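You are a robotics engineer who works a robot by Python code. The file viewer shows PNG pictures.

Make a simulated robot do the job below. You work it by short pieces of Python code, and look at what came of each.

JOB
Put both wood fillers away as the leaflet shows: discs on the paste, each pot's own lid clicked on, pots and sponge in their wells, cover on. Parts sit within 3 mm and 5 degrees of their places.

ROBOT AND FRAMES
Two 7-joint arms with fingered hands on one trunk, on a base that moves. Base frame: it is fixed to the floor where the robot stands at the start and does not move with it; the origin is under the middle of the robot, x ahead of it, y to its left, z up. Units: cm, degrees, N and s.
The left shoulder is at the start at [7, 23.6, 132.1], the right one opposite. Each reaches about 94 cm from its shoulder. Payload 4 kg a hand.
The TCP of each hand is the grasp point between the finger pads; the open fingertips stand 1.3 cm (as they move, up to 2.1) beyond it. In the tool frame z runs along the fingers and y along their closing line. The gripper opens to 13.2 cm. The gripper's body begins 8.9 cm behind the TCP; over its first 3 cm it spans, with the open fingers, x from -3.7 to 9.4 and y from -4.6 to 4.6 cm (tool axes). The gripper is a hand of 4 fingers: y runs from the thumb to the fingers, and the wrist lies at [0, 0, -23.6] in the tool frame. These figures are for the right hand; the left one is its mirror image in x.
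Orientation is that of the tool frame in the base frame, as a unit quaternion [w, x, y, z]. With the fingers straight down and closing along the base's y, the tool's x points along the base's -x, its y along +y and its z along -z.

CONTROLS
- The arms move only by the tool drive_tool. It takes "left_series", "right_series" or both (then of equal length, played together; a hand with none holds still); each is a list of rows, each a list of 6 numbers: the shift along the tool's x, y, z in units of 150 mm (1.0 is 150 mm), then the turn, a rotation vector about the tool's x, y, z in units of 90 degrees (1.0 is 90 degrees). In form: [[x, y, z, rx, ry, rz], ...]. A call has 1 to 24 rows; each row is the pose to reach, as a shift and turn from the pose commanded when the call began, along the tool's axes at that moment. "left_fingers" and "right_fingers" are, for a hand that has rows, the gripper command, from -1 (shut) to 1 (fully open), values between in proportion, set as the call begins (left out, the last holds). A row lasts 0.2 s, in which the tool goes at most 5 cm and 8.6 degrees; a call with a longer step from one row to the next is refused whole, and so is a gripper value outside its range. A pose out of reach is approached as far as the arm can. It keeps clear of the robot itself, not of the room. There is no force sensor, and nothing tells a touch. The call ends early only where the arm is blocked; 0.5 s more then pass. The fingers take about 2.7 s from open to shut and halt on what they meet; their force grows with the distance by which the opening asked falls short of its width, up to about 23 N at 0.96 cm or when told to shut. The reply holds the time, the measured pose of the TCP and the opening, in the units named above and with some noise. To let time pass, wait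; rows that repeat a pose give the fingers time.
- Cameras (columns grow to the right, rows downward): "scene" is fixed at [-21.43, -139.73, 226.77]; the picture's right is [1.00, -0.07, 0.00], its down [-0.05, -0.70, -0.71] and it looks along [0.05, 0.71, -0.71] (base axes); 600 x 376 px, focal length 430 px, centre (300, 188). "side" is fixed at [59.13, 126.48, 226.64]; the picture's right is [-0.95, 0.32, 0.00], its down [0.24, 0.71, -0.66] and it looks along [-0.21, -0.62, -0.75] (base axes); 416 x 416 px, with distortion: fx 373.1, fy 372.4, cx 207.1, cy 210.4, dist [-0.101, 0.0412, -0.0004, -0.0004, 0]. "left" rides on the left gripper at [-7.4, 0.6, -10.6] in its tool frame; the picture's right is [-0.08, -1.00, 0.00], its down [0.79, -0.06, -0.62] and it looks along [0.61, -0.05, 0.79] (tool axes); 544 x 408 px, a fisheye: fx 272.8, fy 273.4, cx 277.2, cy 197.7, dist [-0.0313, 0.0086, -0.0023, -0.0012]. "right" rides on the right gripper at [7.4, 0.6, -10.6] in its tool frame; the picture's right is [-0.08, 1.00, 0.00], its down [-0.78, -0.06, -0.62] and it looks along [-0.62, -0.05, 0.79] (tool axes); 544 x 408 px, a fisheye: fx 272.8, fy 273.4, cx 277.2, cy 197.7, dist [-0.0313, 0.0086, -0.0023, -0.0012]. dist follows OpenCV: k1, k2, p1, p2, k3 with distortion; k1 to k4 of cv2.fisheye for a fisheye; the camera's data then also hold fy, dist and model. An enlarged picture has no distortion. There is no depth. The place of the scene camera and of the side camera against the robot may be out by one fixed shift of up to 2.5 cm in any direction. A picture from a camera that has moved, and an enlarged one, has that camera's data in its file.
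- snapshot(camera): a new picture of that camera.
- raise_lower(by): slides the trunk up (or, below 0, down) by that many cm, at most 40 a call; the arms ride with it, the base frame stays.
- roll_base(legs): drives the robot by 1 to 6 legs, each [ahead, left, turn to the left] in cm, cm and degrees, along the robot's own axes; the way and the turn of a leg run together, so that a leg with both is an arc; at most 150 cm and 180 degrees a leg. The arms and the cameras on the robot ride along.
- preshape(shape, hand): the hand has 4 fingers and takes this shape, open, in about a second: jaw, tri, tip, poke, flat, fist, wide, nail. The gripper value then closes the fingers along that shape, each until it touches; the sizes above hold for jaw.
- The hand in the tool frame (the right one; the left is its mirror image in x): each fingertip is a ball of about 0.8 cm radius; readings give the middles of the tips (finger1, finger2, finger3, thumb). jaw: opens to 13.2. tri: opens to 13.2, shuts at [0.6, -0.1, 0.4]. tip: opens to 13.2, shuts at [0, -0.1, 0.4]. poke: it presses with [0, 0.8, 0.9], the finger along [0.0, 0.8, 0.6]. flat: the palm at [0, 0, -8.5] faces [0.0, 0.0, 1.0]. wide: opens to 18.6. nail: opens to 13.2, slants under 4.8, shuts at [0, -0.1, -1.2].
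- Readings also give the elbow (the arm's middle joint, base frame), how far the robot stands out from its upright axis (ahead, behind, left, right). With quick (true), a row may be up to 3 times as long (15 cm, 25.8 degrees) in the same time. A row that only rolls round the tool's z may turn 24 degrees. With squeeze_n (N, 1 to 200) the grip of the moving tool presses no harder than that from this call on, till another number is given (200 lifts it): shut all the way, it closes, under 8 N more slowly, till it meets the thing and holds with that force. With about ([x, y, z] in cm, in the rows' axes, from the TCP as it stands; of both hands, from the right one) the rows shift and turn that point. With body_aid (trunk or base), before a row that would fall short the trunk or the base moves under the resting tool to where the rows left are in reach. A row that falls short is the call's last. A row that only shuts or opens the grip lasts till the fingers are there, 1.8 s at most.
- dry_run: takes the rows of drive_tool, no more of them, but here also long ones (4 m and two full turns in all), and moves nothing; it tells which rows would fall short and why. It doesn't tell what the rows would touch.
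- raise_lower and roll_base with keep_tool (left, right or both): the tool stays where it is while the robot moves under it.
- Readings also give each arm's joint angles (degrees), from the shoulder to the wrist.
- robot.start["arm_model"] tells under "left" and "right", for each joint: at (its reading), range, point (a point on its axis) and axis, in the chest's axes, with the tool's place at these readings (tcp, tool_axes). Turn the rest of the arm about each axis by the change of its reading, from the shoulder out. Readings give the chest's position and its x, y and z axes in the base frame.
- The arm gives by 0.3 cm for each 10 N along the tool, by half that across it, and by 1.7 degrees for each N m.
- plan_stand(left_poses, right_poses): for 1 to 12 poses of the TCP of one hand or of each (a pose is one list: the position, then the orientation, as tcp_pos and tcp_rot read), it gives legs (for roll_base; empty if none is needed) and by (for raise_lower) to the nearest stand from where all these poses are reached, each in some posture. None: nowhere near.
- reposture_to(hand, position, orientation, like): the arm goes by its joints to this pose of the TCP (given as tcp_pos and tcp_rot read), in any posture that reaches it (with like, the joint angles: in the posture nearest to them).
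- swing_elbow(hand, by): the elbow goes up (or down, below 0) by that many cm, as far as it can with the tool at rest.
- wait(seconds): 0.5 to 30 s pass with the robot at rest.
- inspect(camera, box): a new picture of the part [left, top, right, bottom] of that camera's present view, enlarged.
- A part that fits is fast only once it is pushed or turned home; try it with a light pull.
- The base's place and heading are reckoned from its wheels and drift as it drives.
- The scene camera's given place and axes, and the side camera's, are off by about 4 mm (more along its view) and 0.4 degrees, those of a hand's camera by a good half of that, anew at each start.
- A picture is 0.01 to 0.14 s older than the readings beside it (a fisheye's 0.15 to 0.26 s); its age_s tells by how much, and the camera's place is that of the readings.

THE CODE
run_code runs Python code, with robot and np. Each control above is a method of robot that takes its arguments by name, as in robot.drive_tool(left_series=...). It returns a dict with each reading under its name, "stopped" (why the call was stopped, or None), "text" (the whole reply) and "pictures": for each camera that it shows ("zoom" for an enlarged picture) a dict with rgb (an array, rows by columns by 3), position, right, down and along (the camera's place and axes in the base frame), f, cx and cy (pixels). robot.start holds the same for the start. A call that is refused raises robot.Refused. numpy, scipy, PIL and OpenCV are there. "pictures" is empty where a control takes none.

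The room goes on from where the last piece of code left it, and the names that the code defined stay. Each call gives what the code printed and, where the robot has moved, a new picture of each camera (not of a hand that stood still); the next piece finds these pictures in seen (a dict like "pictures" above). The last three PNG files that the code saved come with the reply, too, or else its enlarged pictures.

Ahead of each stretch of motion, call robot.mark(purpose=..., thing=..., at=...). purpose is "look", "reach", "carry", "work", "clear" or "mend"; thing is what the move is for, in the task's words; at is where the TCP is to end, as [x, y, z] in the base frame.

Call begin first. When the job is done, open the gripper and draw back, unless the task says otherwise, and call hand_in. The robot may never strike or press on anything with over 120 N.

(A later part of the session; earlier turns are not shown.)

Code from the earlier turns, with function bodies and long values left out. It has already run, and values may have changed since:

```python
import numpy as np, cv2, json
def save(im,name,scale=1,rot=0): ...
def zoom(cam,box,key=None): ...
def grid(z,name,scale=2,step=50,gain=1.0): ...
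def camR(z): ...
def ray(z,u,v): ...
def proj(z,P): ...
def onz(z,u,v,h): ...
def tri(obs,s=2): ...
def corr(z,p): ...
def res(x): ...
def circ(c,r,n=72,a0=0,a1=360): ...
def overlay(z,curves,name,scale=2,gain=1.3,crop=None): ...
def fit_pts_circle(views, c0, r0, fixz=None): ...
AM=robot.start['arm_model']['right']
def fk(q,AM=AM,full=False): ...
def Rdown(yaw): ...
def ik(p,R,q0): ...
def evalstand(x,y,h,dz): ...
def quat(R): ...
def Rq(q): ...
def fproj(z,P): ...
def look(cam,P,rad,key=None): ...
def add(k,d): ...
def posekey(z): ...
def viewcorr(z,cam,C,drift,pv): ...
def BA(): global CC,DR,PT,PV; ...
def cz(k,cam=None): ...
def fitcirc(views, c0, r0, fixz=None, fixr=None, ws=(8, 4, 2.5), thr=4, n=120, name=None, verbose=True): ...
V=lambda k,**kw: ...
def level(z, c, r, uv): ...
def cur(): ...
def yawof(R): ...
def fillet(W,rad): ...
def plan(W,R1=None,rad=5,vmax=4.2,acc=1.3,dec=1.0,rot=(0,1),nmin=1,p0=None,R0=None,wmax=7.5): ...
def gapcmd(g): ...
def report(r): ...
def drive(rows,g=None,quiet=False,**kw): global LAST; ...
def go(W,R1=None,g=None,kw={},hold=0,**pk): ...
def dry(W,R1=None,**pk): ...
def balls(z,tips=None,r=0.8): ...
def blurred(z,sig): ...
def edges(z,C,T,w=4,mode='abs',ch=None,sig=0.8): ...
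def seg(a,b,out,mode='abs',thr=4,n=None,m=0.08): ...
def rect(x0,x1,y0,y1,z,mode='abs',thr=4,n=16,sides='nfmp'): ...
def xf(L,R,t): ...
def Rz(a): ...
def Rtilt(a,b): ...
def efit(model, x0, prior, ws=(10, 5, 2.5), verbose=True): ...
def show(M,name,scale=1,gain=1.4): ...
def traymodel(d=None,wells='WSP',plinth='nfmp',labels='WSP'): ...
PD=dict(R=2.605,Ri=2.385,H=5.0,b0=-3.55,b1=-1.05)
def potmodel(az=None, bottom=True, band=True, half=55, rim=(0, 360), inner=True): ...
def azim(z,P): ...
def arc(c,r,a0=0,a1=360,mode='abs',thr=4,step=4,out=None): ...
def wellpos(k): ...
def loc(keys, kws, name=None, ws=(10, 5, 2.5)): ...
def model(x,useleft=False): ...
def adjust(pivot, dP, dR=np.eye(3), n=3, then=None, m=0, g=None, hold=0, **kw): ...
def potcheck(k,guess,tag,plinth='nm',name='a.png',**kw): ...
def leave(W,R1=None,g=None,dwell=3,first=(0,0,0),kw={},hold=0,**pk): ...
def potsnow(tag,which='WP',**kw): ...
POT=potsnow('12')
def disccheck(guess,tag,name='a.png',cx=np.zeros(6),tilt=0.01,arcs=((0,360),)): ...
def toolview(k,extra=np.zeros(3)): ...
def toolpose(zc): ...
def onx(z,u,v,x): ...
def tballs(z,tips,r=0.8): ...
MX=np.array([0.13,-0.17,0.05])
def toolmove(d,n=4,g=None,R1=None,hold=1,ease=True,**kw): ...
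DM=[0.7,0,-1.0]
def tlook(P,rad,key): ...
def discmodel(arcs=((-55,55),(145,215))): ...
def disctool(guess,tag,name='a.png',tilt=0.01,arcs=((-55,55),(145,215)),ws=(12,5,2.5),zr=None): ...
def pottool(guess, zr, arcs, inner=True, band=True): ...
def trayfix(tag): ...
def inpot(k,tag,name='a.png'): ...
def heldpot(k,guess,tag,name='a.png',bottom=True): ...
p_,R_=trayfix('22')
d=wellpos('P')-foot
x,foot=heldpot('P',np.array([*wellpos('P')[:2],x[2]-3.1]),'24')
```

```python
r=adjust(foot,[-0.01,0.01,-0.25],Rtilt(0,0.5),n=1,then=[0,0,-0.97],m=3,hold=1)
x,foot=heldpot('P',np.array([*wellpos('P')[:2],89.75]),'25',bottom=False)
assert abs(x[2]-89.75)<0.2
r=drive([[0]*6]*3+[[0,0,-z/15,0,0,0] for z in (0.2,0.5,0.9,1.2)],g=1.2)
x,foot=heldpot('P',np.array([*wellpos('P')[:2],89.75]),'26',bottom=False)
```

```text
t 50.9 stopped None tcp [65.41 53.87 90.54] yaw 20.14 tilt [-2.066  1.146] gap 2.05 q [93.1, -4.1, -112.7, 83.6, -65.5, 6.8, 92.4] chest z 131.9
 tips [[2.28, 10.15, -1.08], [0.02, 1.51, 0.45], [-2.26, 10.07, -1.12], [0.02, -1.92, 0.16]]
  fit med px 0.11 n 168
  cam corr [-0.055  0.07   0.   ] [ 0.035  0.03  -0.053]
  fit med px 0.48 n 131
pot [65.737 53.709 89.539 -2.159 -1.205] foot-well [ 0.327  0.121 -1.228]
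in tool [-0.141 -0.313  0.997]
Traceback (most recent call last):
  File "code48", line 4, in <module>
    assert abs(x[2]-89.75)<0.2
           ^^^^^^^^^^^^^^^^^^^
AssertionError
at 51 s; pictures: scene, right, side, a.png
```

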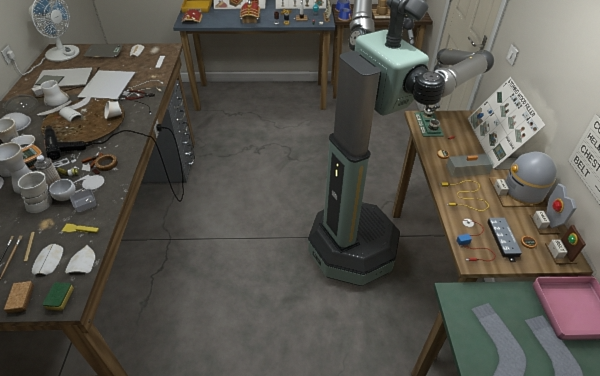

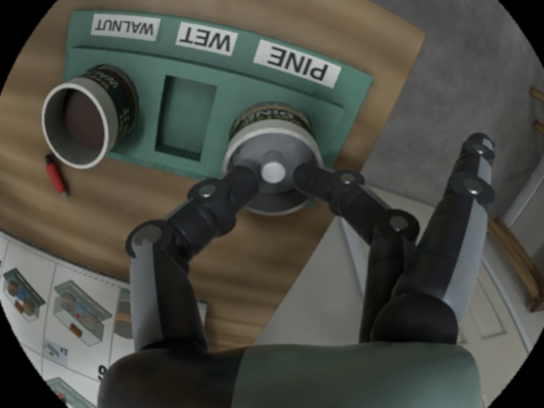

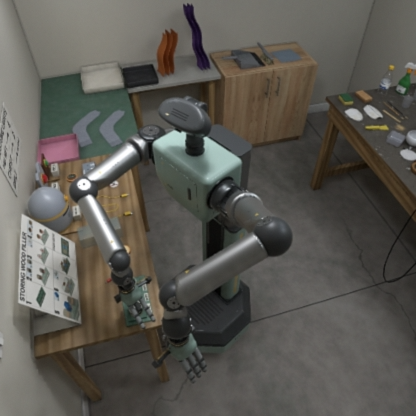

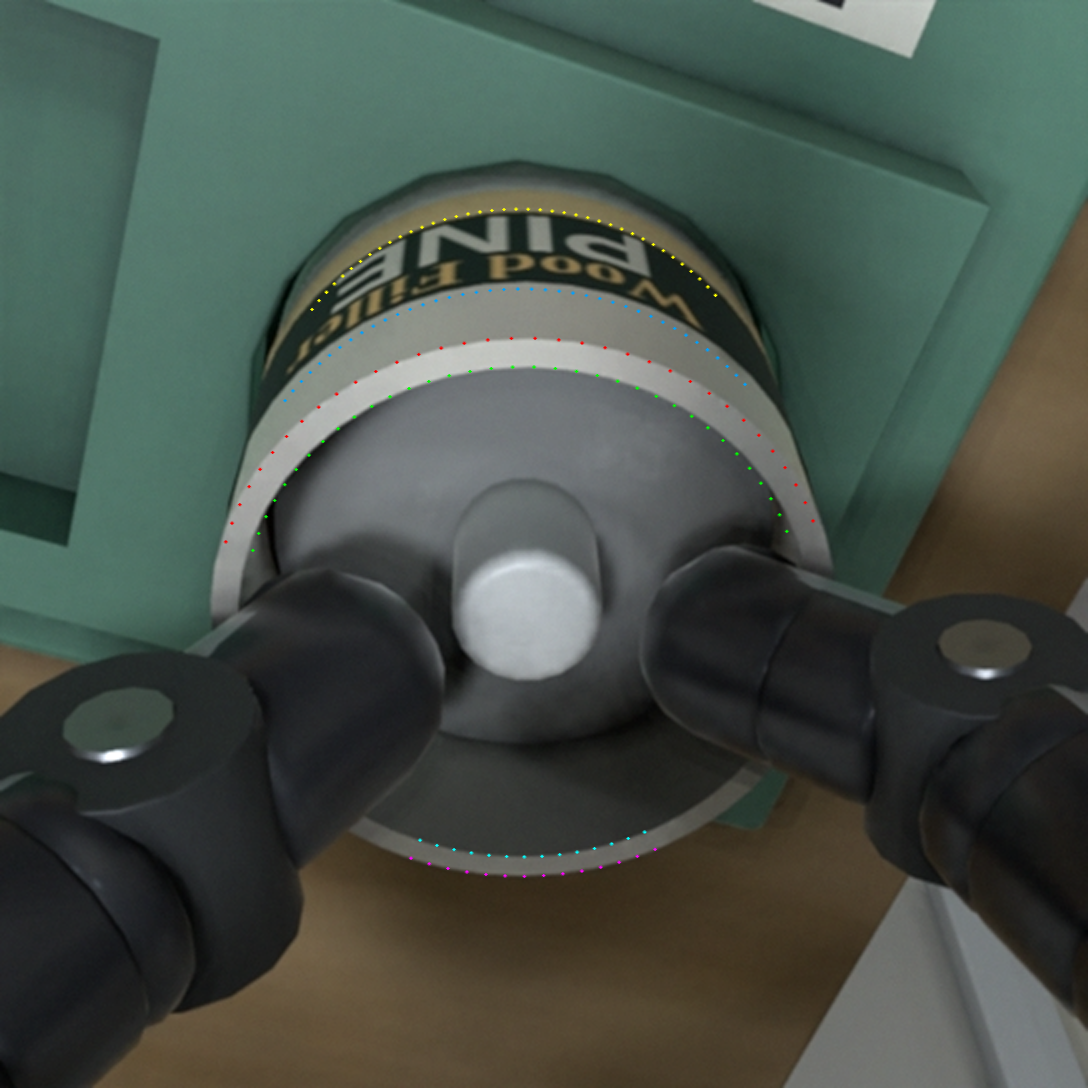

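```python
def potmodel(az=None,bottom=True,band=True,half=55,rim=(0,360),inner=True):
    L=[]
    if rim:
        L.append(arc([0,0,0],PD['R'],*rim,mode='down',thr=3,step=3))
        if inner: L.append(arc([0,0,0],PD['Ri'],*rim,mode='up',thr=3,step=3))
    if bottom: L.append(arc([0,0,-PD['H']],PD['R'],az-half,az+half,mode='down',thr=3,step=2.5,out=[0,0,-1]))
    if band:
        L.append(arc([0,0,PD['b1']],PD['R']+.01,az-half,az+half,mode='down',thr=6,step=2.5,out=[0,0,-1]))
        L.append(arc([0,0,PD['b0']],PD['R']+.01,az-half,az+half,mode=[-0.7,0,1],thr=4,step=2.5,out=[0,0,-1]))
    return L
x,foot=heldpot('P',np.array([*wellpos('P')[:2],89.75]),'25',bottom=False,name='b.png')
r=drive([[0]*6]*3+[[0,0,-z/15,0,0,0] for z in (0.2,0.5,0.9,1.2)],g=1.2)
x,foot=heldpot('P',np.array([*wellpos('P')[:2],89.75]),'26',bottom=False)
import os;os.remove('b.png')
```

```text
fit med px 0.11 n 168
  cam corr [-0.056  0.07   0.   ] [ 0.035  0.031 -0.056]
  fit med px 0.14 n 203
pot [65.598 53.679 89.804  0.062 -0.128] foot-well [-0.003 -0.002 -0.967]
in tool [ 0.007 -0.287  0.736]
t 53.0 stopped None tcp [65.46 53.89 91.94] yaw 20.14 tilt [-2.066  1.146] gap 1.25 q [94.3, -3.7, -111.6, 84.4, -66.6, 7.6, 92.6] chest z 131.9
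 tips [[2.3, 10.36, -1.15], [0.0, 1.47, 0.48], [-2.28, 10.23, -1.28], [-0.05, -1.57, 0.27]]
  fit med px 0.10 n 168
  cam corr [ 0.21   0.007 -0.079] [-0.012 -0.001 -0.029]
  fit med px 0.13 n 194
pot [65.61  53.561 89.769  0.025  0.006] foot-well [ 0.013 -0.131 -1.002]
in tool [ 0.101 -0.336  2.086]
at 53 s; pictures: scene, right, side, a.png
```

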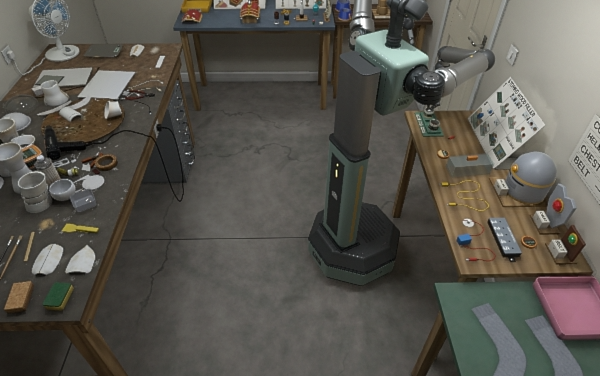

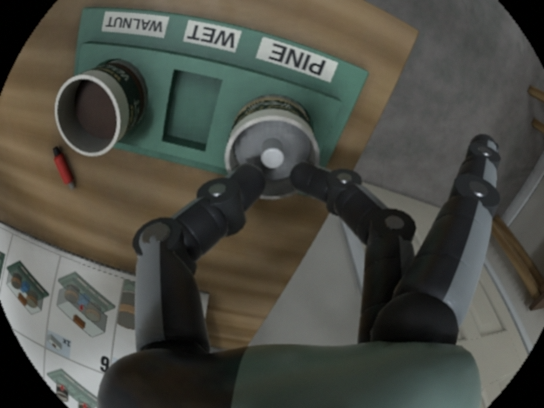

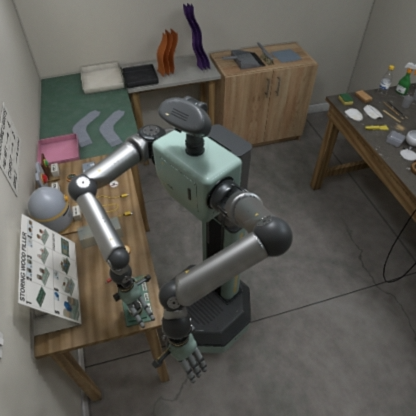

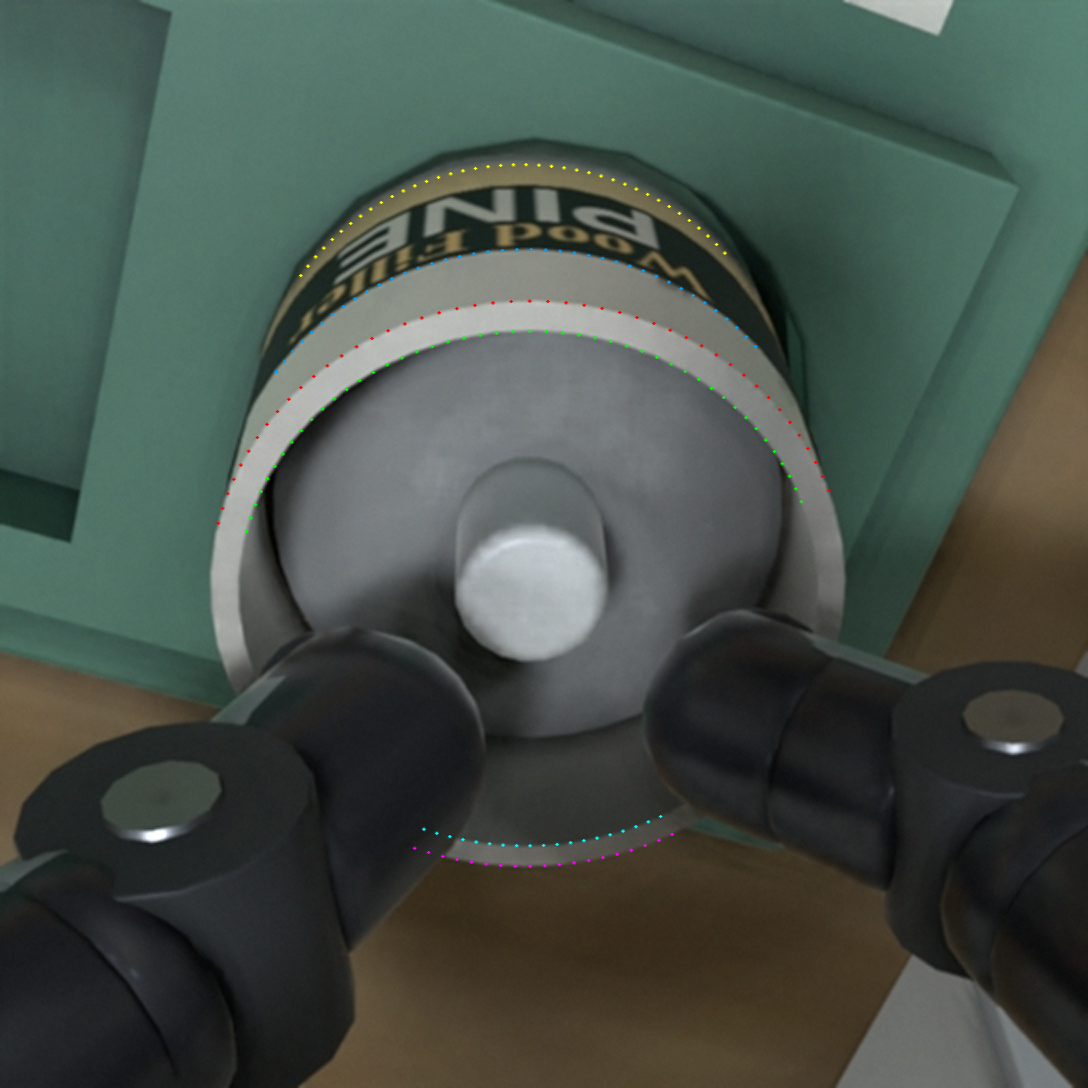

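```python
POT['P']=x[:3].copy()
def discdepth(k,zr,name=None):
    c=POT[k];az=azim(zr,c)
    m2=lambda y:[(zr,[arc(y[:3],2.3,az+60,az+300,mode='down',thr=2,step=2),arc(y[:3]+[0,0,1.33],0.65,az+110,az+250,mode='down',thr=2,step=6)])]
    y=efit(m2,c+[0,0,-1.8],lambda y:(y[:2]-c[:2])/0.1,ws=(12,6,3));print('disc top from the rim',y-c)
    if name: show(m2(y),name,scale=2)
cx=loc(['right_t26'],[dict(wells='',plinth='n')]);discdepth('P',corr(cz('right_h26'),cx),'a.png')
p,R=cur();R1=Rdown(35)
tgt=np.array([61.6,-23.6,88.6])
W=[[p[0],p[1],97],[73,10,97.5],[tgt[0],tgt[1],96],tgt]
pos=dry(W,R1,rad=[4,25,7],vmax=4.85,acc=1.6,dec=1.1);print(pos.round(1))
```

```text
fit med px 0.10 n 168
  cam corr [ 0.21   0.007 -0.079] [-0.012 -0.001 -0.029]
  fit med px 0.19 n 86
disc top from the rim [ 0.063  0.041 -1.813]
22 rows
every row is in reach
right fingertips at the last pose, as now bent (base frame): [[53.7, -16.5, 89.5], [60.7, -22.5, 87.8], [57.5, -14.0, 89.5], [62.4, -25.0, 88.0]]
[[ 65.5  53.9  92.8]
 [ 65.5  53.5  95.2]
 [ 66.1  50.2  97. ]
 [ 66.9  45.5  97.1]
 [ 67.7  40.8  97.1]
 [ 68.5  36.1  97.2]
 [ 69.3  31.4  97.3]
 [ 70.   26.7  97.3]
 [ 70.5  21.9  97.3]
 [ 70.7  17.2  97.3]
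 [ 70.7  12.4  97.3]
 [ 70.3   7.6  97.2]
 [ 69.7   2.9  97.1]
 [ 68.7  -1.8  96.9]
 [ 67.4  -6.3  96.8]
 [ 65.9 -10.9  96.6]
 [ 64.4 -15.4  96.4]
 [ 62.9 -19.8  95.8]
 [ 62.  -22.6  93.5]
 [ 61.7 -23.4  90.9]
 [ 61.6 -23.6  89.2]
 [ 61.6 -23.6  88.6]]
at 53 s; pictures: scene, side, a.png
```

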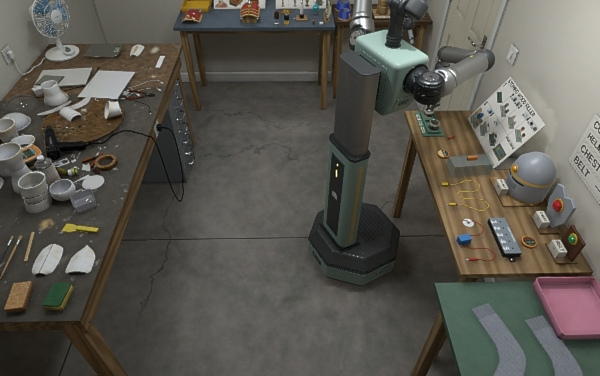

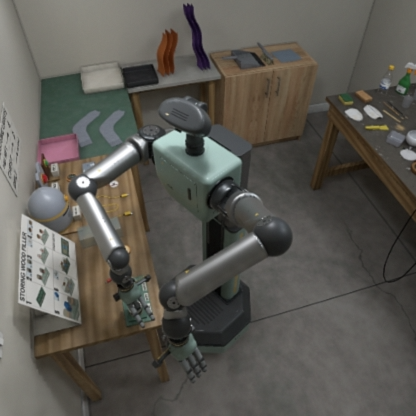

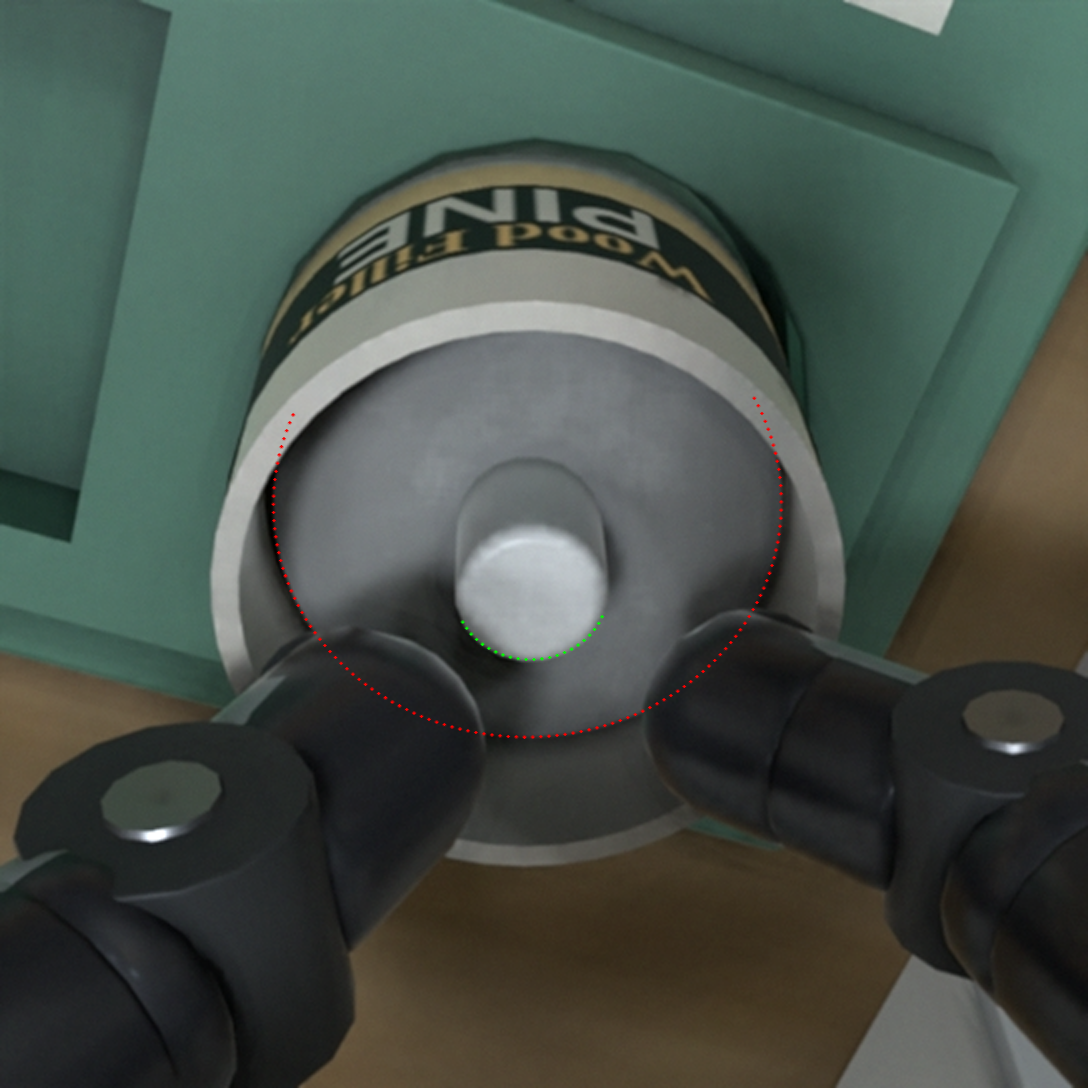

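```python
robot.mark(purpose='reach',thing='second disc',at=[61.6,-23.6,85.6])
r=go(W,R1,g=2.8,rad=[4,25,7],vmax=4.85,acc=1.6,dec=1.1,hold=2)
p_,R_=toolpose(cz(robot.snapshot(camera='right')['pictures']['right']));g0=R_.T@(np.array([61.5,-23.6,84.1])-p_)
zr=tlook(g0,3.6,'right_d27')
dt=disctool(g0,'27',zr=zr,arcs=((0,360),),ws=(40,20,8,4,2.5))
```

```text
t 57.0 stopped None tcp [69.79  3.69 96.97] yaw 28.82 tilt [-1.058  0.438] gap 2.87 q [112.1, 89.4, -121.0, 137.2, -83.6, -5.4, 42.6] chest z 132.16
 tips [[2.3, 10.36, -1.15], [0.03, 2.23, 0.46], [-2.28, 10.23, -1.28], [0.01, -2.37, 0.21]]
Traceback (most recent call last):
  File "code51", line 5, in <module>
    zr=tlook(g0,3.6,'right_d27')
  File "code40", line 5, in tlook
    zoom('right',[*np.maximum(uv.min(0),0),*np.minimum(uv.max(0),[544,408])],key);return toolview(key,MX)
    ~~~~^^^^^^^^^^^^^^^^^^^^^^^^^^^^^^^^^^^^^^^^^^^^^^^^^^^^^^^^^^^^^^^^^^^^^^^^^
  File "code5", line 3, in zoom
    z=robot.inspect(camera=cam,box=[int(x) for x in box])['pictures']['zoom']
      ~~~~~~~~~~~~~^^^^^^^^^^^^^^^^^^^^^^^^^^^^^^^^^^^^^^
Refused: -7 is not a number from 0 to 408
at 57 s; pictures: scene, right, side
```

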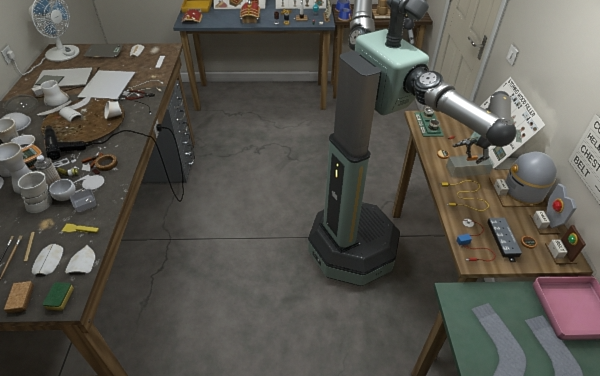

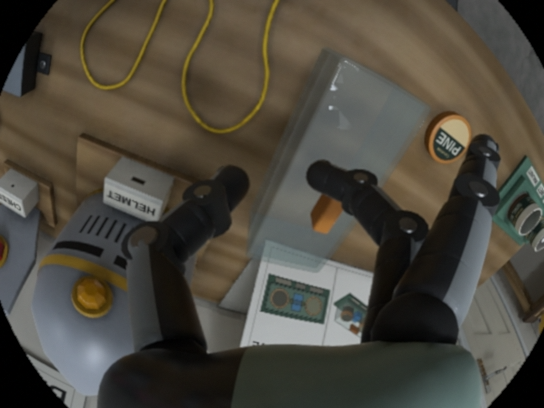

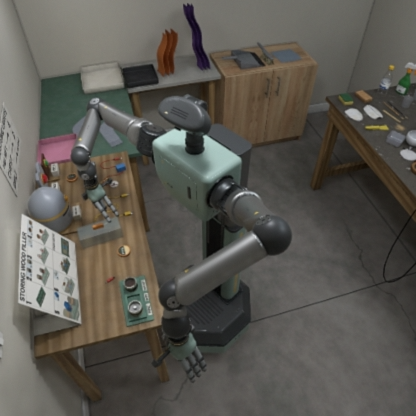

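```python
print(r['text'][:1500])
p,R=cur();R1=Rdown(35)
W=[[tgt[0],tgt[1],96],tgt]
pos=dry(W,R1,rad=[7],vmax=4,acc=1.3,dec=1.0)
print(AM['range'])
```

```text
t: 57.0
left_tcp_pos: [54.99, 86.67, 113.34]
left_tcp_rot: [0.0, -0.208, 0.978, -0.001]
left_finger_gap: 13.17
left_shape: jaw
left_fingertips: [[-2.28, 7.5, 0.53], [0.03, 7.34, 0.53], [2.29, 7.4, 0.45], [0.03, -7.58, 0.36]]
left_joint angles: [-30.6, 134.2, 20.1, 100.0, -64.0, 33.1, -142.4]
left_elbow: [26.95, 79.41, 152.37]
right_tcp_pos: [69.79, 3.69, 96.97]
right_tcp_rot: [-0.008, -0.249, 0.969, 0.006]
right_finger_gap: 2.87
right_shape: tip
right_fingertips: [[2.3, 10.36, -1.15], [0.03, 2.23, 0.46], [-2.28, 10.23, -1.28], [0.01, -2.37, 0.21]]
right_joint angles: [112.1, 89.4, -121.0, 137.2, -83.6, -5.4, 42.6]
right_elbow: [59.23, -22.39, 131.91]
right hand out of reach, approached as far as the arm can: row 13 (row 13: joint 5 at its end (1 is at the shoulder); short by 1.2 cm and 0.0 degrees)
right joints allow a turn about the tool's z of: [130.0, -210.0]
trunk travel left (down, up): [-80.0, 14.0]
robot x, y, heading: [26.15, 26.67, 24.0]
stands out: [60.9, 28.8, 55.9, 65.4]
chest position: [26.25, 26.7, 132.16]
chest axes: [[0.9137, 0.4064, -0.0025], [-0.4064, 0.9137, 0.0002], [0.0023, 0.0008, 1.0]]
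12 rows
every row is in reach
right fingertips at the last pose, as now bent (base frame): [[53.9, -16.2, 89.6], [60.5, -21.5, 87.9], [57.7, -13.6, 89.6], [63.1, -25.2, 88.1]]
[[-66.0, 170.0], [-23.0, 147.0], [-147.0, 147.0], [2.0, 144.0], [-84.0, 84.0], [-115.0, 115.0], [-172.0, 172.0]]
at 57 s; pictures: scene, side
```

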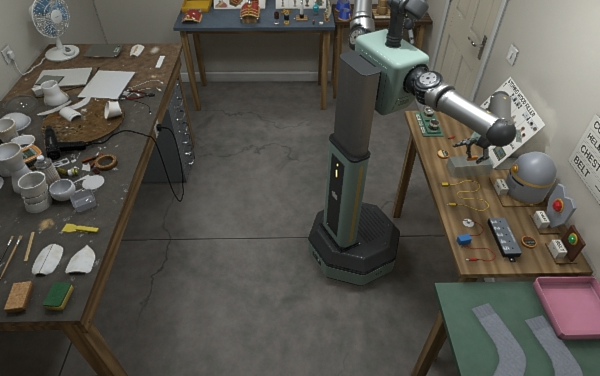

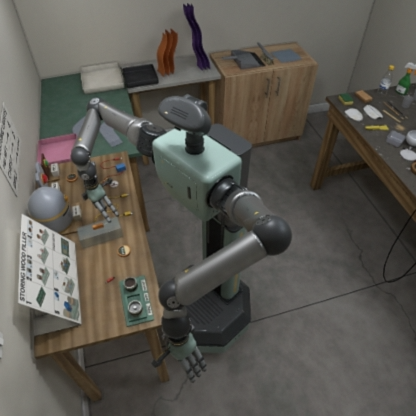

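```python
r=go(W,R1,rad=[7],vmax=3.2,acc=1.0,dec=0.8,hold=2)
print([l for l in r['text'].split('\n') if 'reach' in l or 'right_elbow' in l])
p_,R_=toolpose(cz(robot.snapshot(camera='right')['pictures']['right']));g0=R_.T@(np.array([61.5,-23.6,84.1])-p_);print(g0)
if abs(g0[1])<3:
    zr=tlook(g0,3.6,'right_d27')
    dt=disctool(g0,'27',zr=zr,arcs=((0,360),),ws=(40,20,8,4,2.5))
```

```text
t 60.4 stopped None tcp [ 61.81 -23.25  88.34] yaw 34.80 tilt [-0.034  0.109] gap 2.87 q [66.7, 123.1, -108.2, 115.1, -50.2, -3.3, -22.2] chest z 132.19
 tips [[2.3, 10.36, -1.15], [0.03, 2.23, 0.46], [-2.28, 10.23, -1.28], [0.01, -2.37, 0.21]]
['right_elbow: [40.11, -26.36, 137.79]']
[ 0.648 -0.166  4.08 ]
  fit med px 0.14 n 171
disc in tool [ 0.95   0.291  4.104  0.    -0.   ]
at 60 s; pictures: scene, right, side, a.png
```

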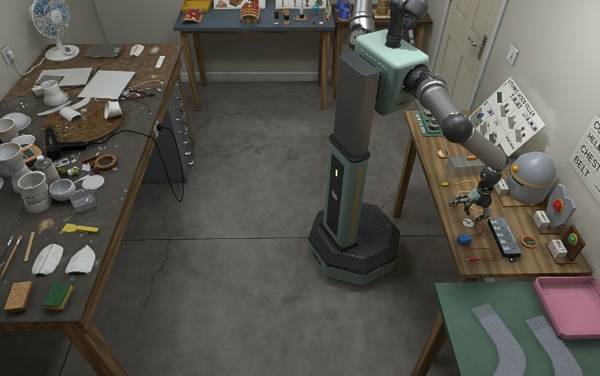

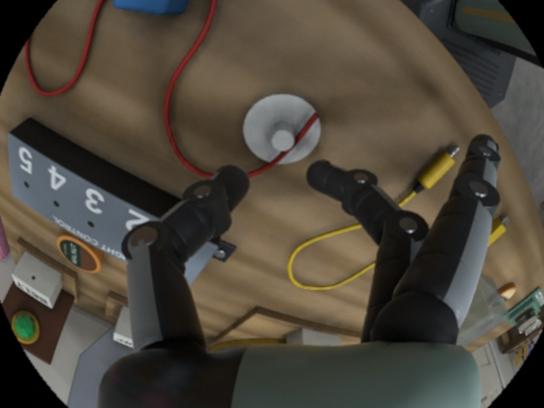

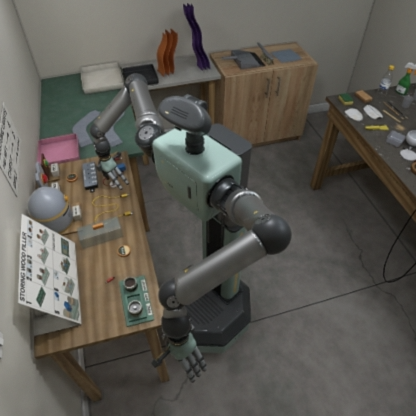

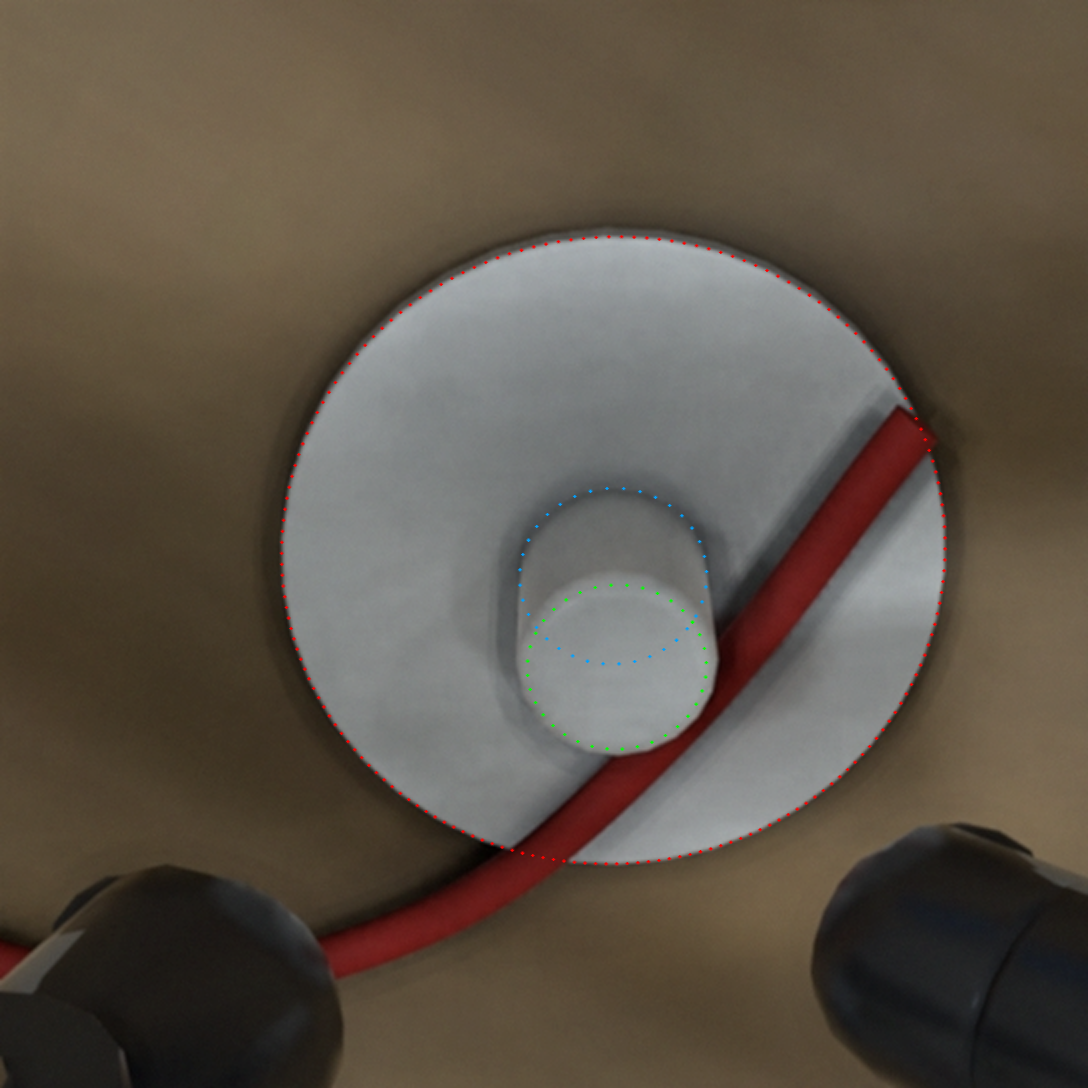

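```python
look('right',[82.8,-35.8,85],5,'right_LW27');look('right',[55.8,-33.6,86],5,'right_S27')
d=dt[:3]-[0,-0.1,1.47]
r=toolmove(d,n=5,g=2.4,R1=Rdown(35),hold=2)
dt=disctool(np.array([0,-0.1,1.47]),'28',ws=(24,12,5,2.5))
```

```text
t 61.9 stopped None tcp [ 60.68 -23.5   85.82] yaw 35.27 tilt [0.581 0.064] gap 2.4 q [68.8, 122.0, -115.2, 113.2, -45.1, -5.1, -25.0] chest z 132.59
 tips [[2.32, 10.16, -1.15], [-0.04, 1.9, 0.46], [-2.28, 10.23, -1.28], [0.01, -2.27, 0.35]]
  fit med px 0.14 n 84
disc in tool [-0.193 -0.067  1.539  0.     0.   ]
at 62 s; pictures: scene, right, side, a.png
```

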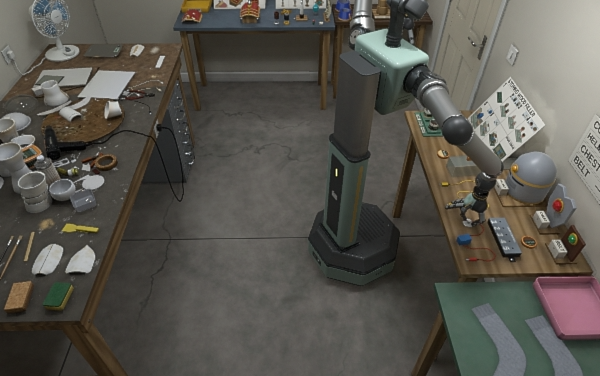

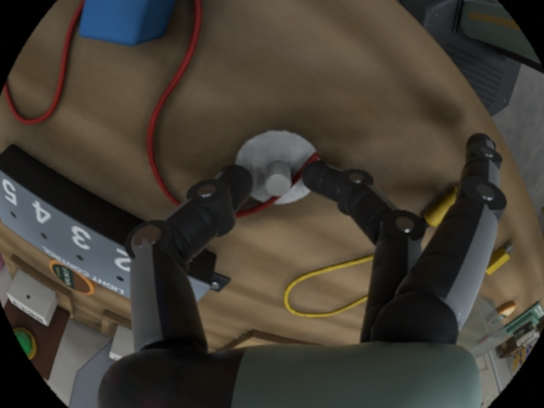

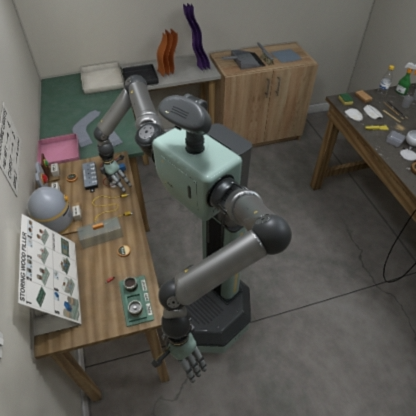

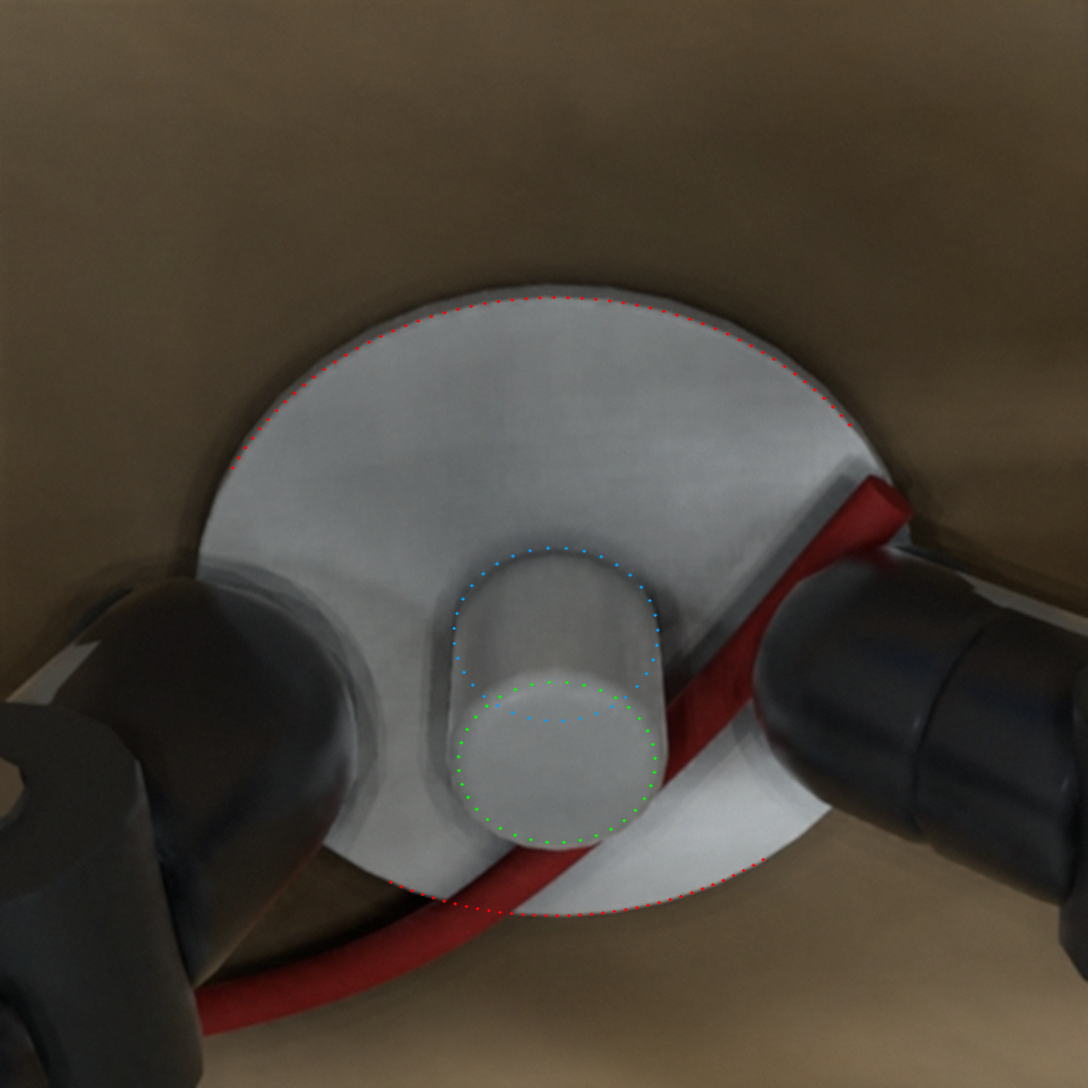

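```python
d=np.array([-0.16,0.0,0.06])
r=drive([list(d/15)+[0,0,0]]*5,g=0,squeeze_n=8)
robot.mark(purpose='carry',thing='second disc',at=[65.1,42.0,90.7])
r=drive([[0,0,-z/15,0,0,0] for z in (0.2,0.6,1.2,1.8,2.1,2.1)])
dt=disctool(np.array([0,-0.1,1.47]),'29',tilt=5)
```

```text
t 63.4 stopped None tcp [ 60.88 -23.38  85.64] yaw 35.27 tilt [ 0.615 -0.045] gap 1.71 q [68.8, 121.8, -115.3, 113.3, -45.0, -5.4, -24.7] chest z 132.58
 tips [[2.3, 9.74, -0.83], [0.0, 0.87, 0.29], [-2.26, 9.67, -0.77], [0.05, -1.8, 0.24]]
t 64.9 stopped None tcp [ 60.79 -23.35  87.85] yaw 35.27 tilt [0.437 0.139] gap 1.33 q [67.3, 124.1, -110.9, 115.5, -48.0, -4.3, -24.1] chest z 132.59
 tips [[2.34, 7.9, 0.32], [0.02, 0.83, 0.37], [-2.35, 8.1, 0.28], [-0.01, -1.69, 0.3]]
  fit med px 0.20 n 88
disc in tool [-0.042 -0.358  1.433 -1.899  1.885]
at 65 s; pictures: scene, right, side, a.png
```

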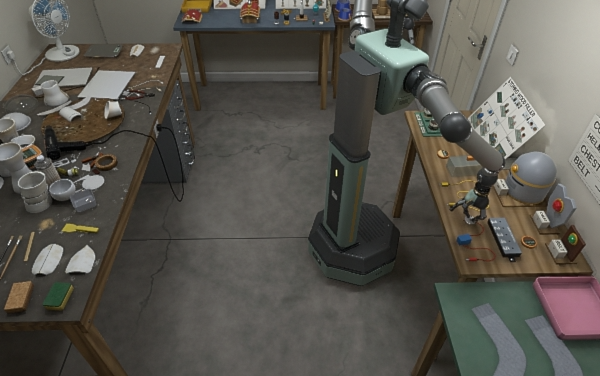

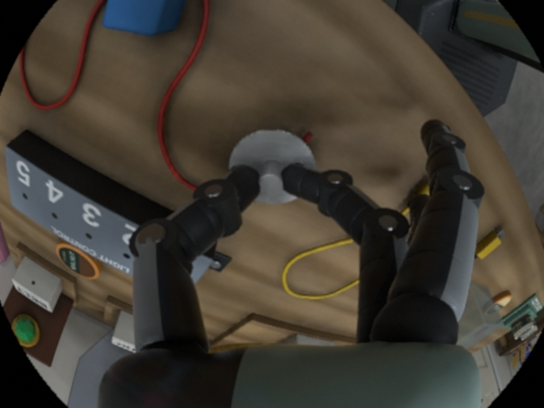

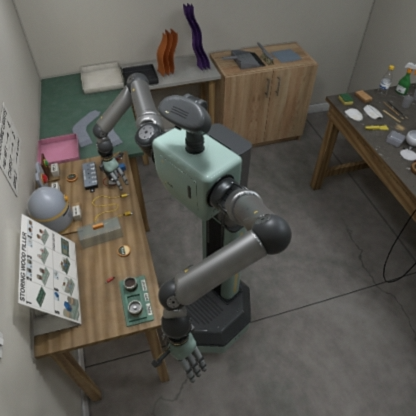

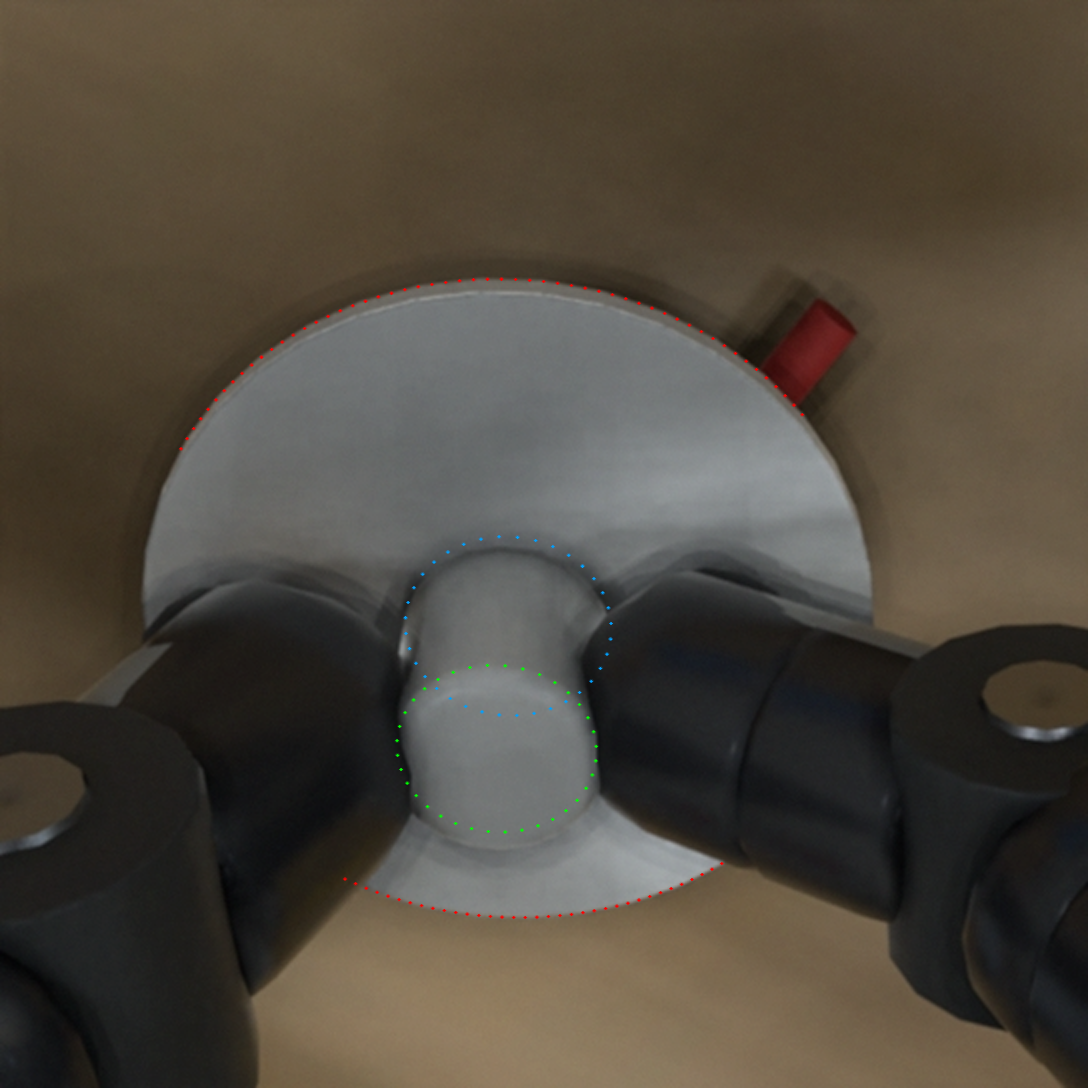

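```python
z=toolview('right_d28',MX);c=np.array([-0.193,-0.067,1.539]);print(level(z,c,2.3,(555/2,297/2)),level(z,c,2.3,(555/2,285/2)))
def discmodel2(near='bottom',th=0.19):
    return [arc([0,0,th if near=='bottom' else 0],2.3,-55,55,mode=DM,thr=3,step=2),arc([0,0,0],2.3,148,212,mode=DM,thr=3,step=2)]
def disctool2(guess,zr,near,tilt=5,name=None,ws=(8,4,2.5)):
    model=lambda x:[(zr,xf(discmodel2(near),Rtilt(x[3],x[4]),x[:3]))]
    x=efit(model,[*guess[:3],0,0],lambda x:x[3:]/tilt,ws=ws);print('disc in tool',x);Rt=Rtilt(x[3],x[4])
    if name: overlay(zr,[np.vstack([e['P'] for e in model(x)[0][1]])]+[circ([0,0,-1.35],0.63,36)@Rt.T+x[:3],circ([0,0,0],0.65,36)@Rt.T+x[:3]],name,gain=1.4)
    return x
dt=disctool2(dt,toolview('right_d29',MX),'bottom',name='a.png')
p,R=cur();R1=Rdown(35)
tgt=POT['W']+[0,0,1.0]-R1@dt[:3];print(tgt)
W=[[p[0]+1,p[1]+2,96],[74,6,97.5],[tgt[0],tgt[1],95.5],tgt]
pos=dry(W,R1,rad=[6,22,3],vmax=4.2,acc=1.3,dec=0.7);print(pos.round(1))
```

```text
[ 1.545 11.865] [ 1.711 12.171]
  fit med px 0.14 n 86
disc in tool [-0.089 -0.369  1.422 -0.098  2.021]
[64.852 42.262 92.149]
23 rows
every row is in reach
right fingertips at the last pose, as now bent (base frame): [[58.5, 47.3, 91.6], [64.3, 43.0, 91.5], [62.1, 50.2, 91.6], [65.8, 40.8, 91.6]]
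[[ 60.9 -23.2  88.5]
 [ 61.1 -22.7  90.4]
 [ 61.7 -21.5  93.3]
 [ 63.  -18.6  95.7]
 [ 64.6 -14.9  96.4]
 [ 66.3 -11.2  96.6]
 [ 68.   -7.5  96.8]
 [ 69.4  -3.7  96.9]
 [ 70.5   0.3  97. ]
 [ 71.1   4.3  97.1]
 [ 71.4   8.4  97. ]
 [ 71.3  12.5  97. ]
 [ 70.9  16.6  96.8]
 [ 70.2  20.6  96.7]
 [ 69.3  24.6  96.5]
 [ 68.3  28.5  96.3]
 [ 67.3  32.5  96. ]
 [ 66.4  36.1  95.8]
 [ 65.7  39.1  95.7]
 [ 65.1  41.3  95. ]
 [ 64.9  42.1  93.6]
 [ 64.9  42.3  92.6]
 [ 64.9  42.3  92.1]]
at 65 s; pictures: scene, side, a.png
```

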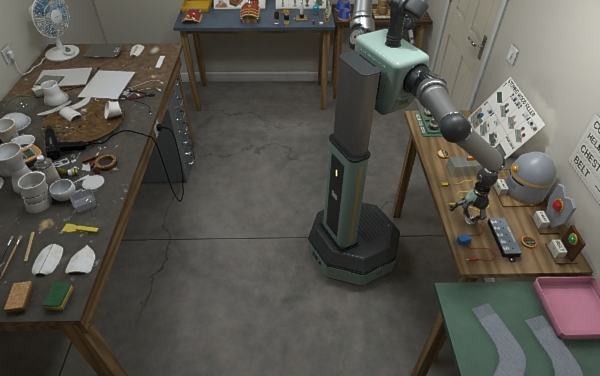

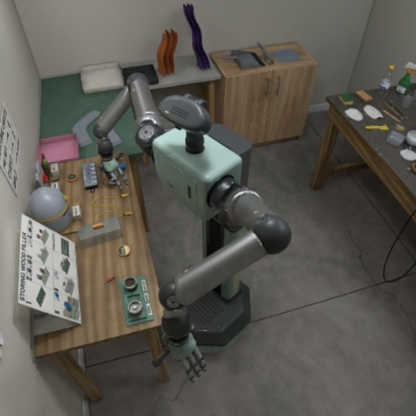

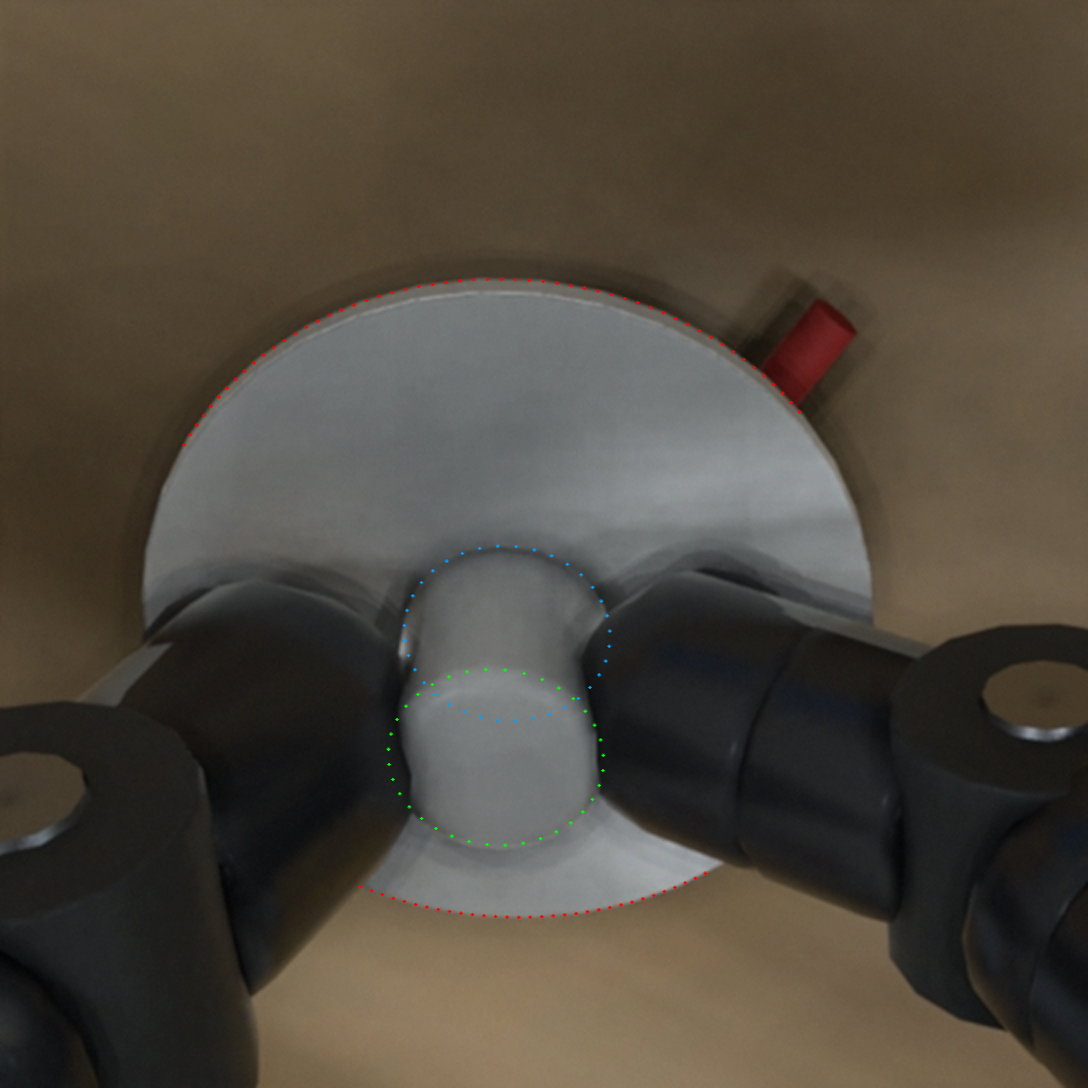

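```python
def notes(r): print([l for l in r['text'].split('\n') if 'reach' in l or 'right_elbow' in l])
r=go(W,R1,rad=[6,22,3],vmax=4.2,acc=1.3,dec=0.7,hold=1);notes(r)
def overpot(k,tag,name='a.png'):
    global dt
    p_,R_=trayfix(tag);pt=R_.T@(POT[k]-p_);print('pot in tool by the tray',pt)
    zr=tlook([0,0,2],4,'right_d'+tag)
    dt=disctool2(dt,zr,'bottom')
    overlay(zr,[circ(pt,2.605),circ(pt,2.376),circ([0,0,0],2.3)@Rtilt(*dt[3:]).T+dt[:3]],name);return pt,zr
if np.linalg.norm(cur()[0]-tgt)<2: pt,zr=overpot('W','30')
```

```text
t 71.7 stopped None tcp [64.87 42.09 91.91] yaw 35.28 tilt [ 0.144 -0.074] gap 1.32 q [94.9, 11.9, -111.9, 109.0, -68.8, -2.4, 84.5] chest z 132.11
 tips [[2.32, 7.83, 0.33], [0.06, 0.76, 0.36], [-2.32, 7.77, 0.28], [-0.01, -1.69, 0.3]]
['right_elbow: [75.3, 18.03, 133.87]']
  fit med px 0.13 n 139
  cam corr [ 0.073  0.185 -0.005] [-0.02   0.008  0.034]
pot in tool by the tray [ 0.113 -0.383  2.206]
  fit med px 0.12 n 84
disc in tool [-0.118 -0.384  1.409 -0.138  1.081]
at 72 s; pictures: scene, right, side, a.png
```

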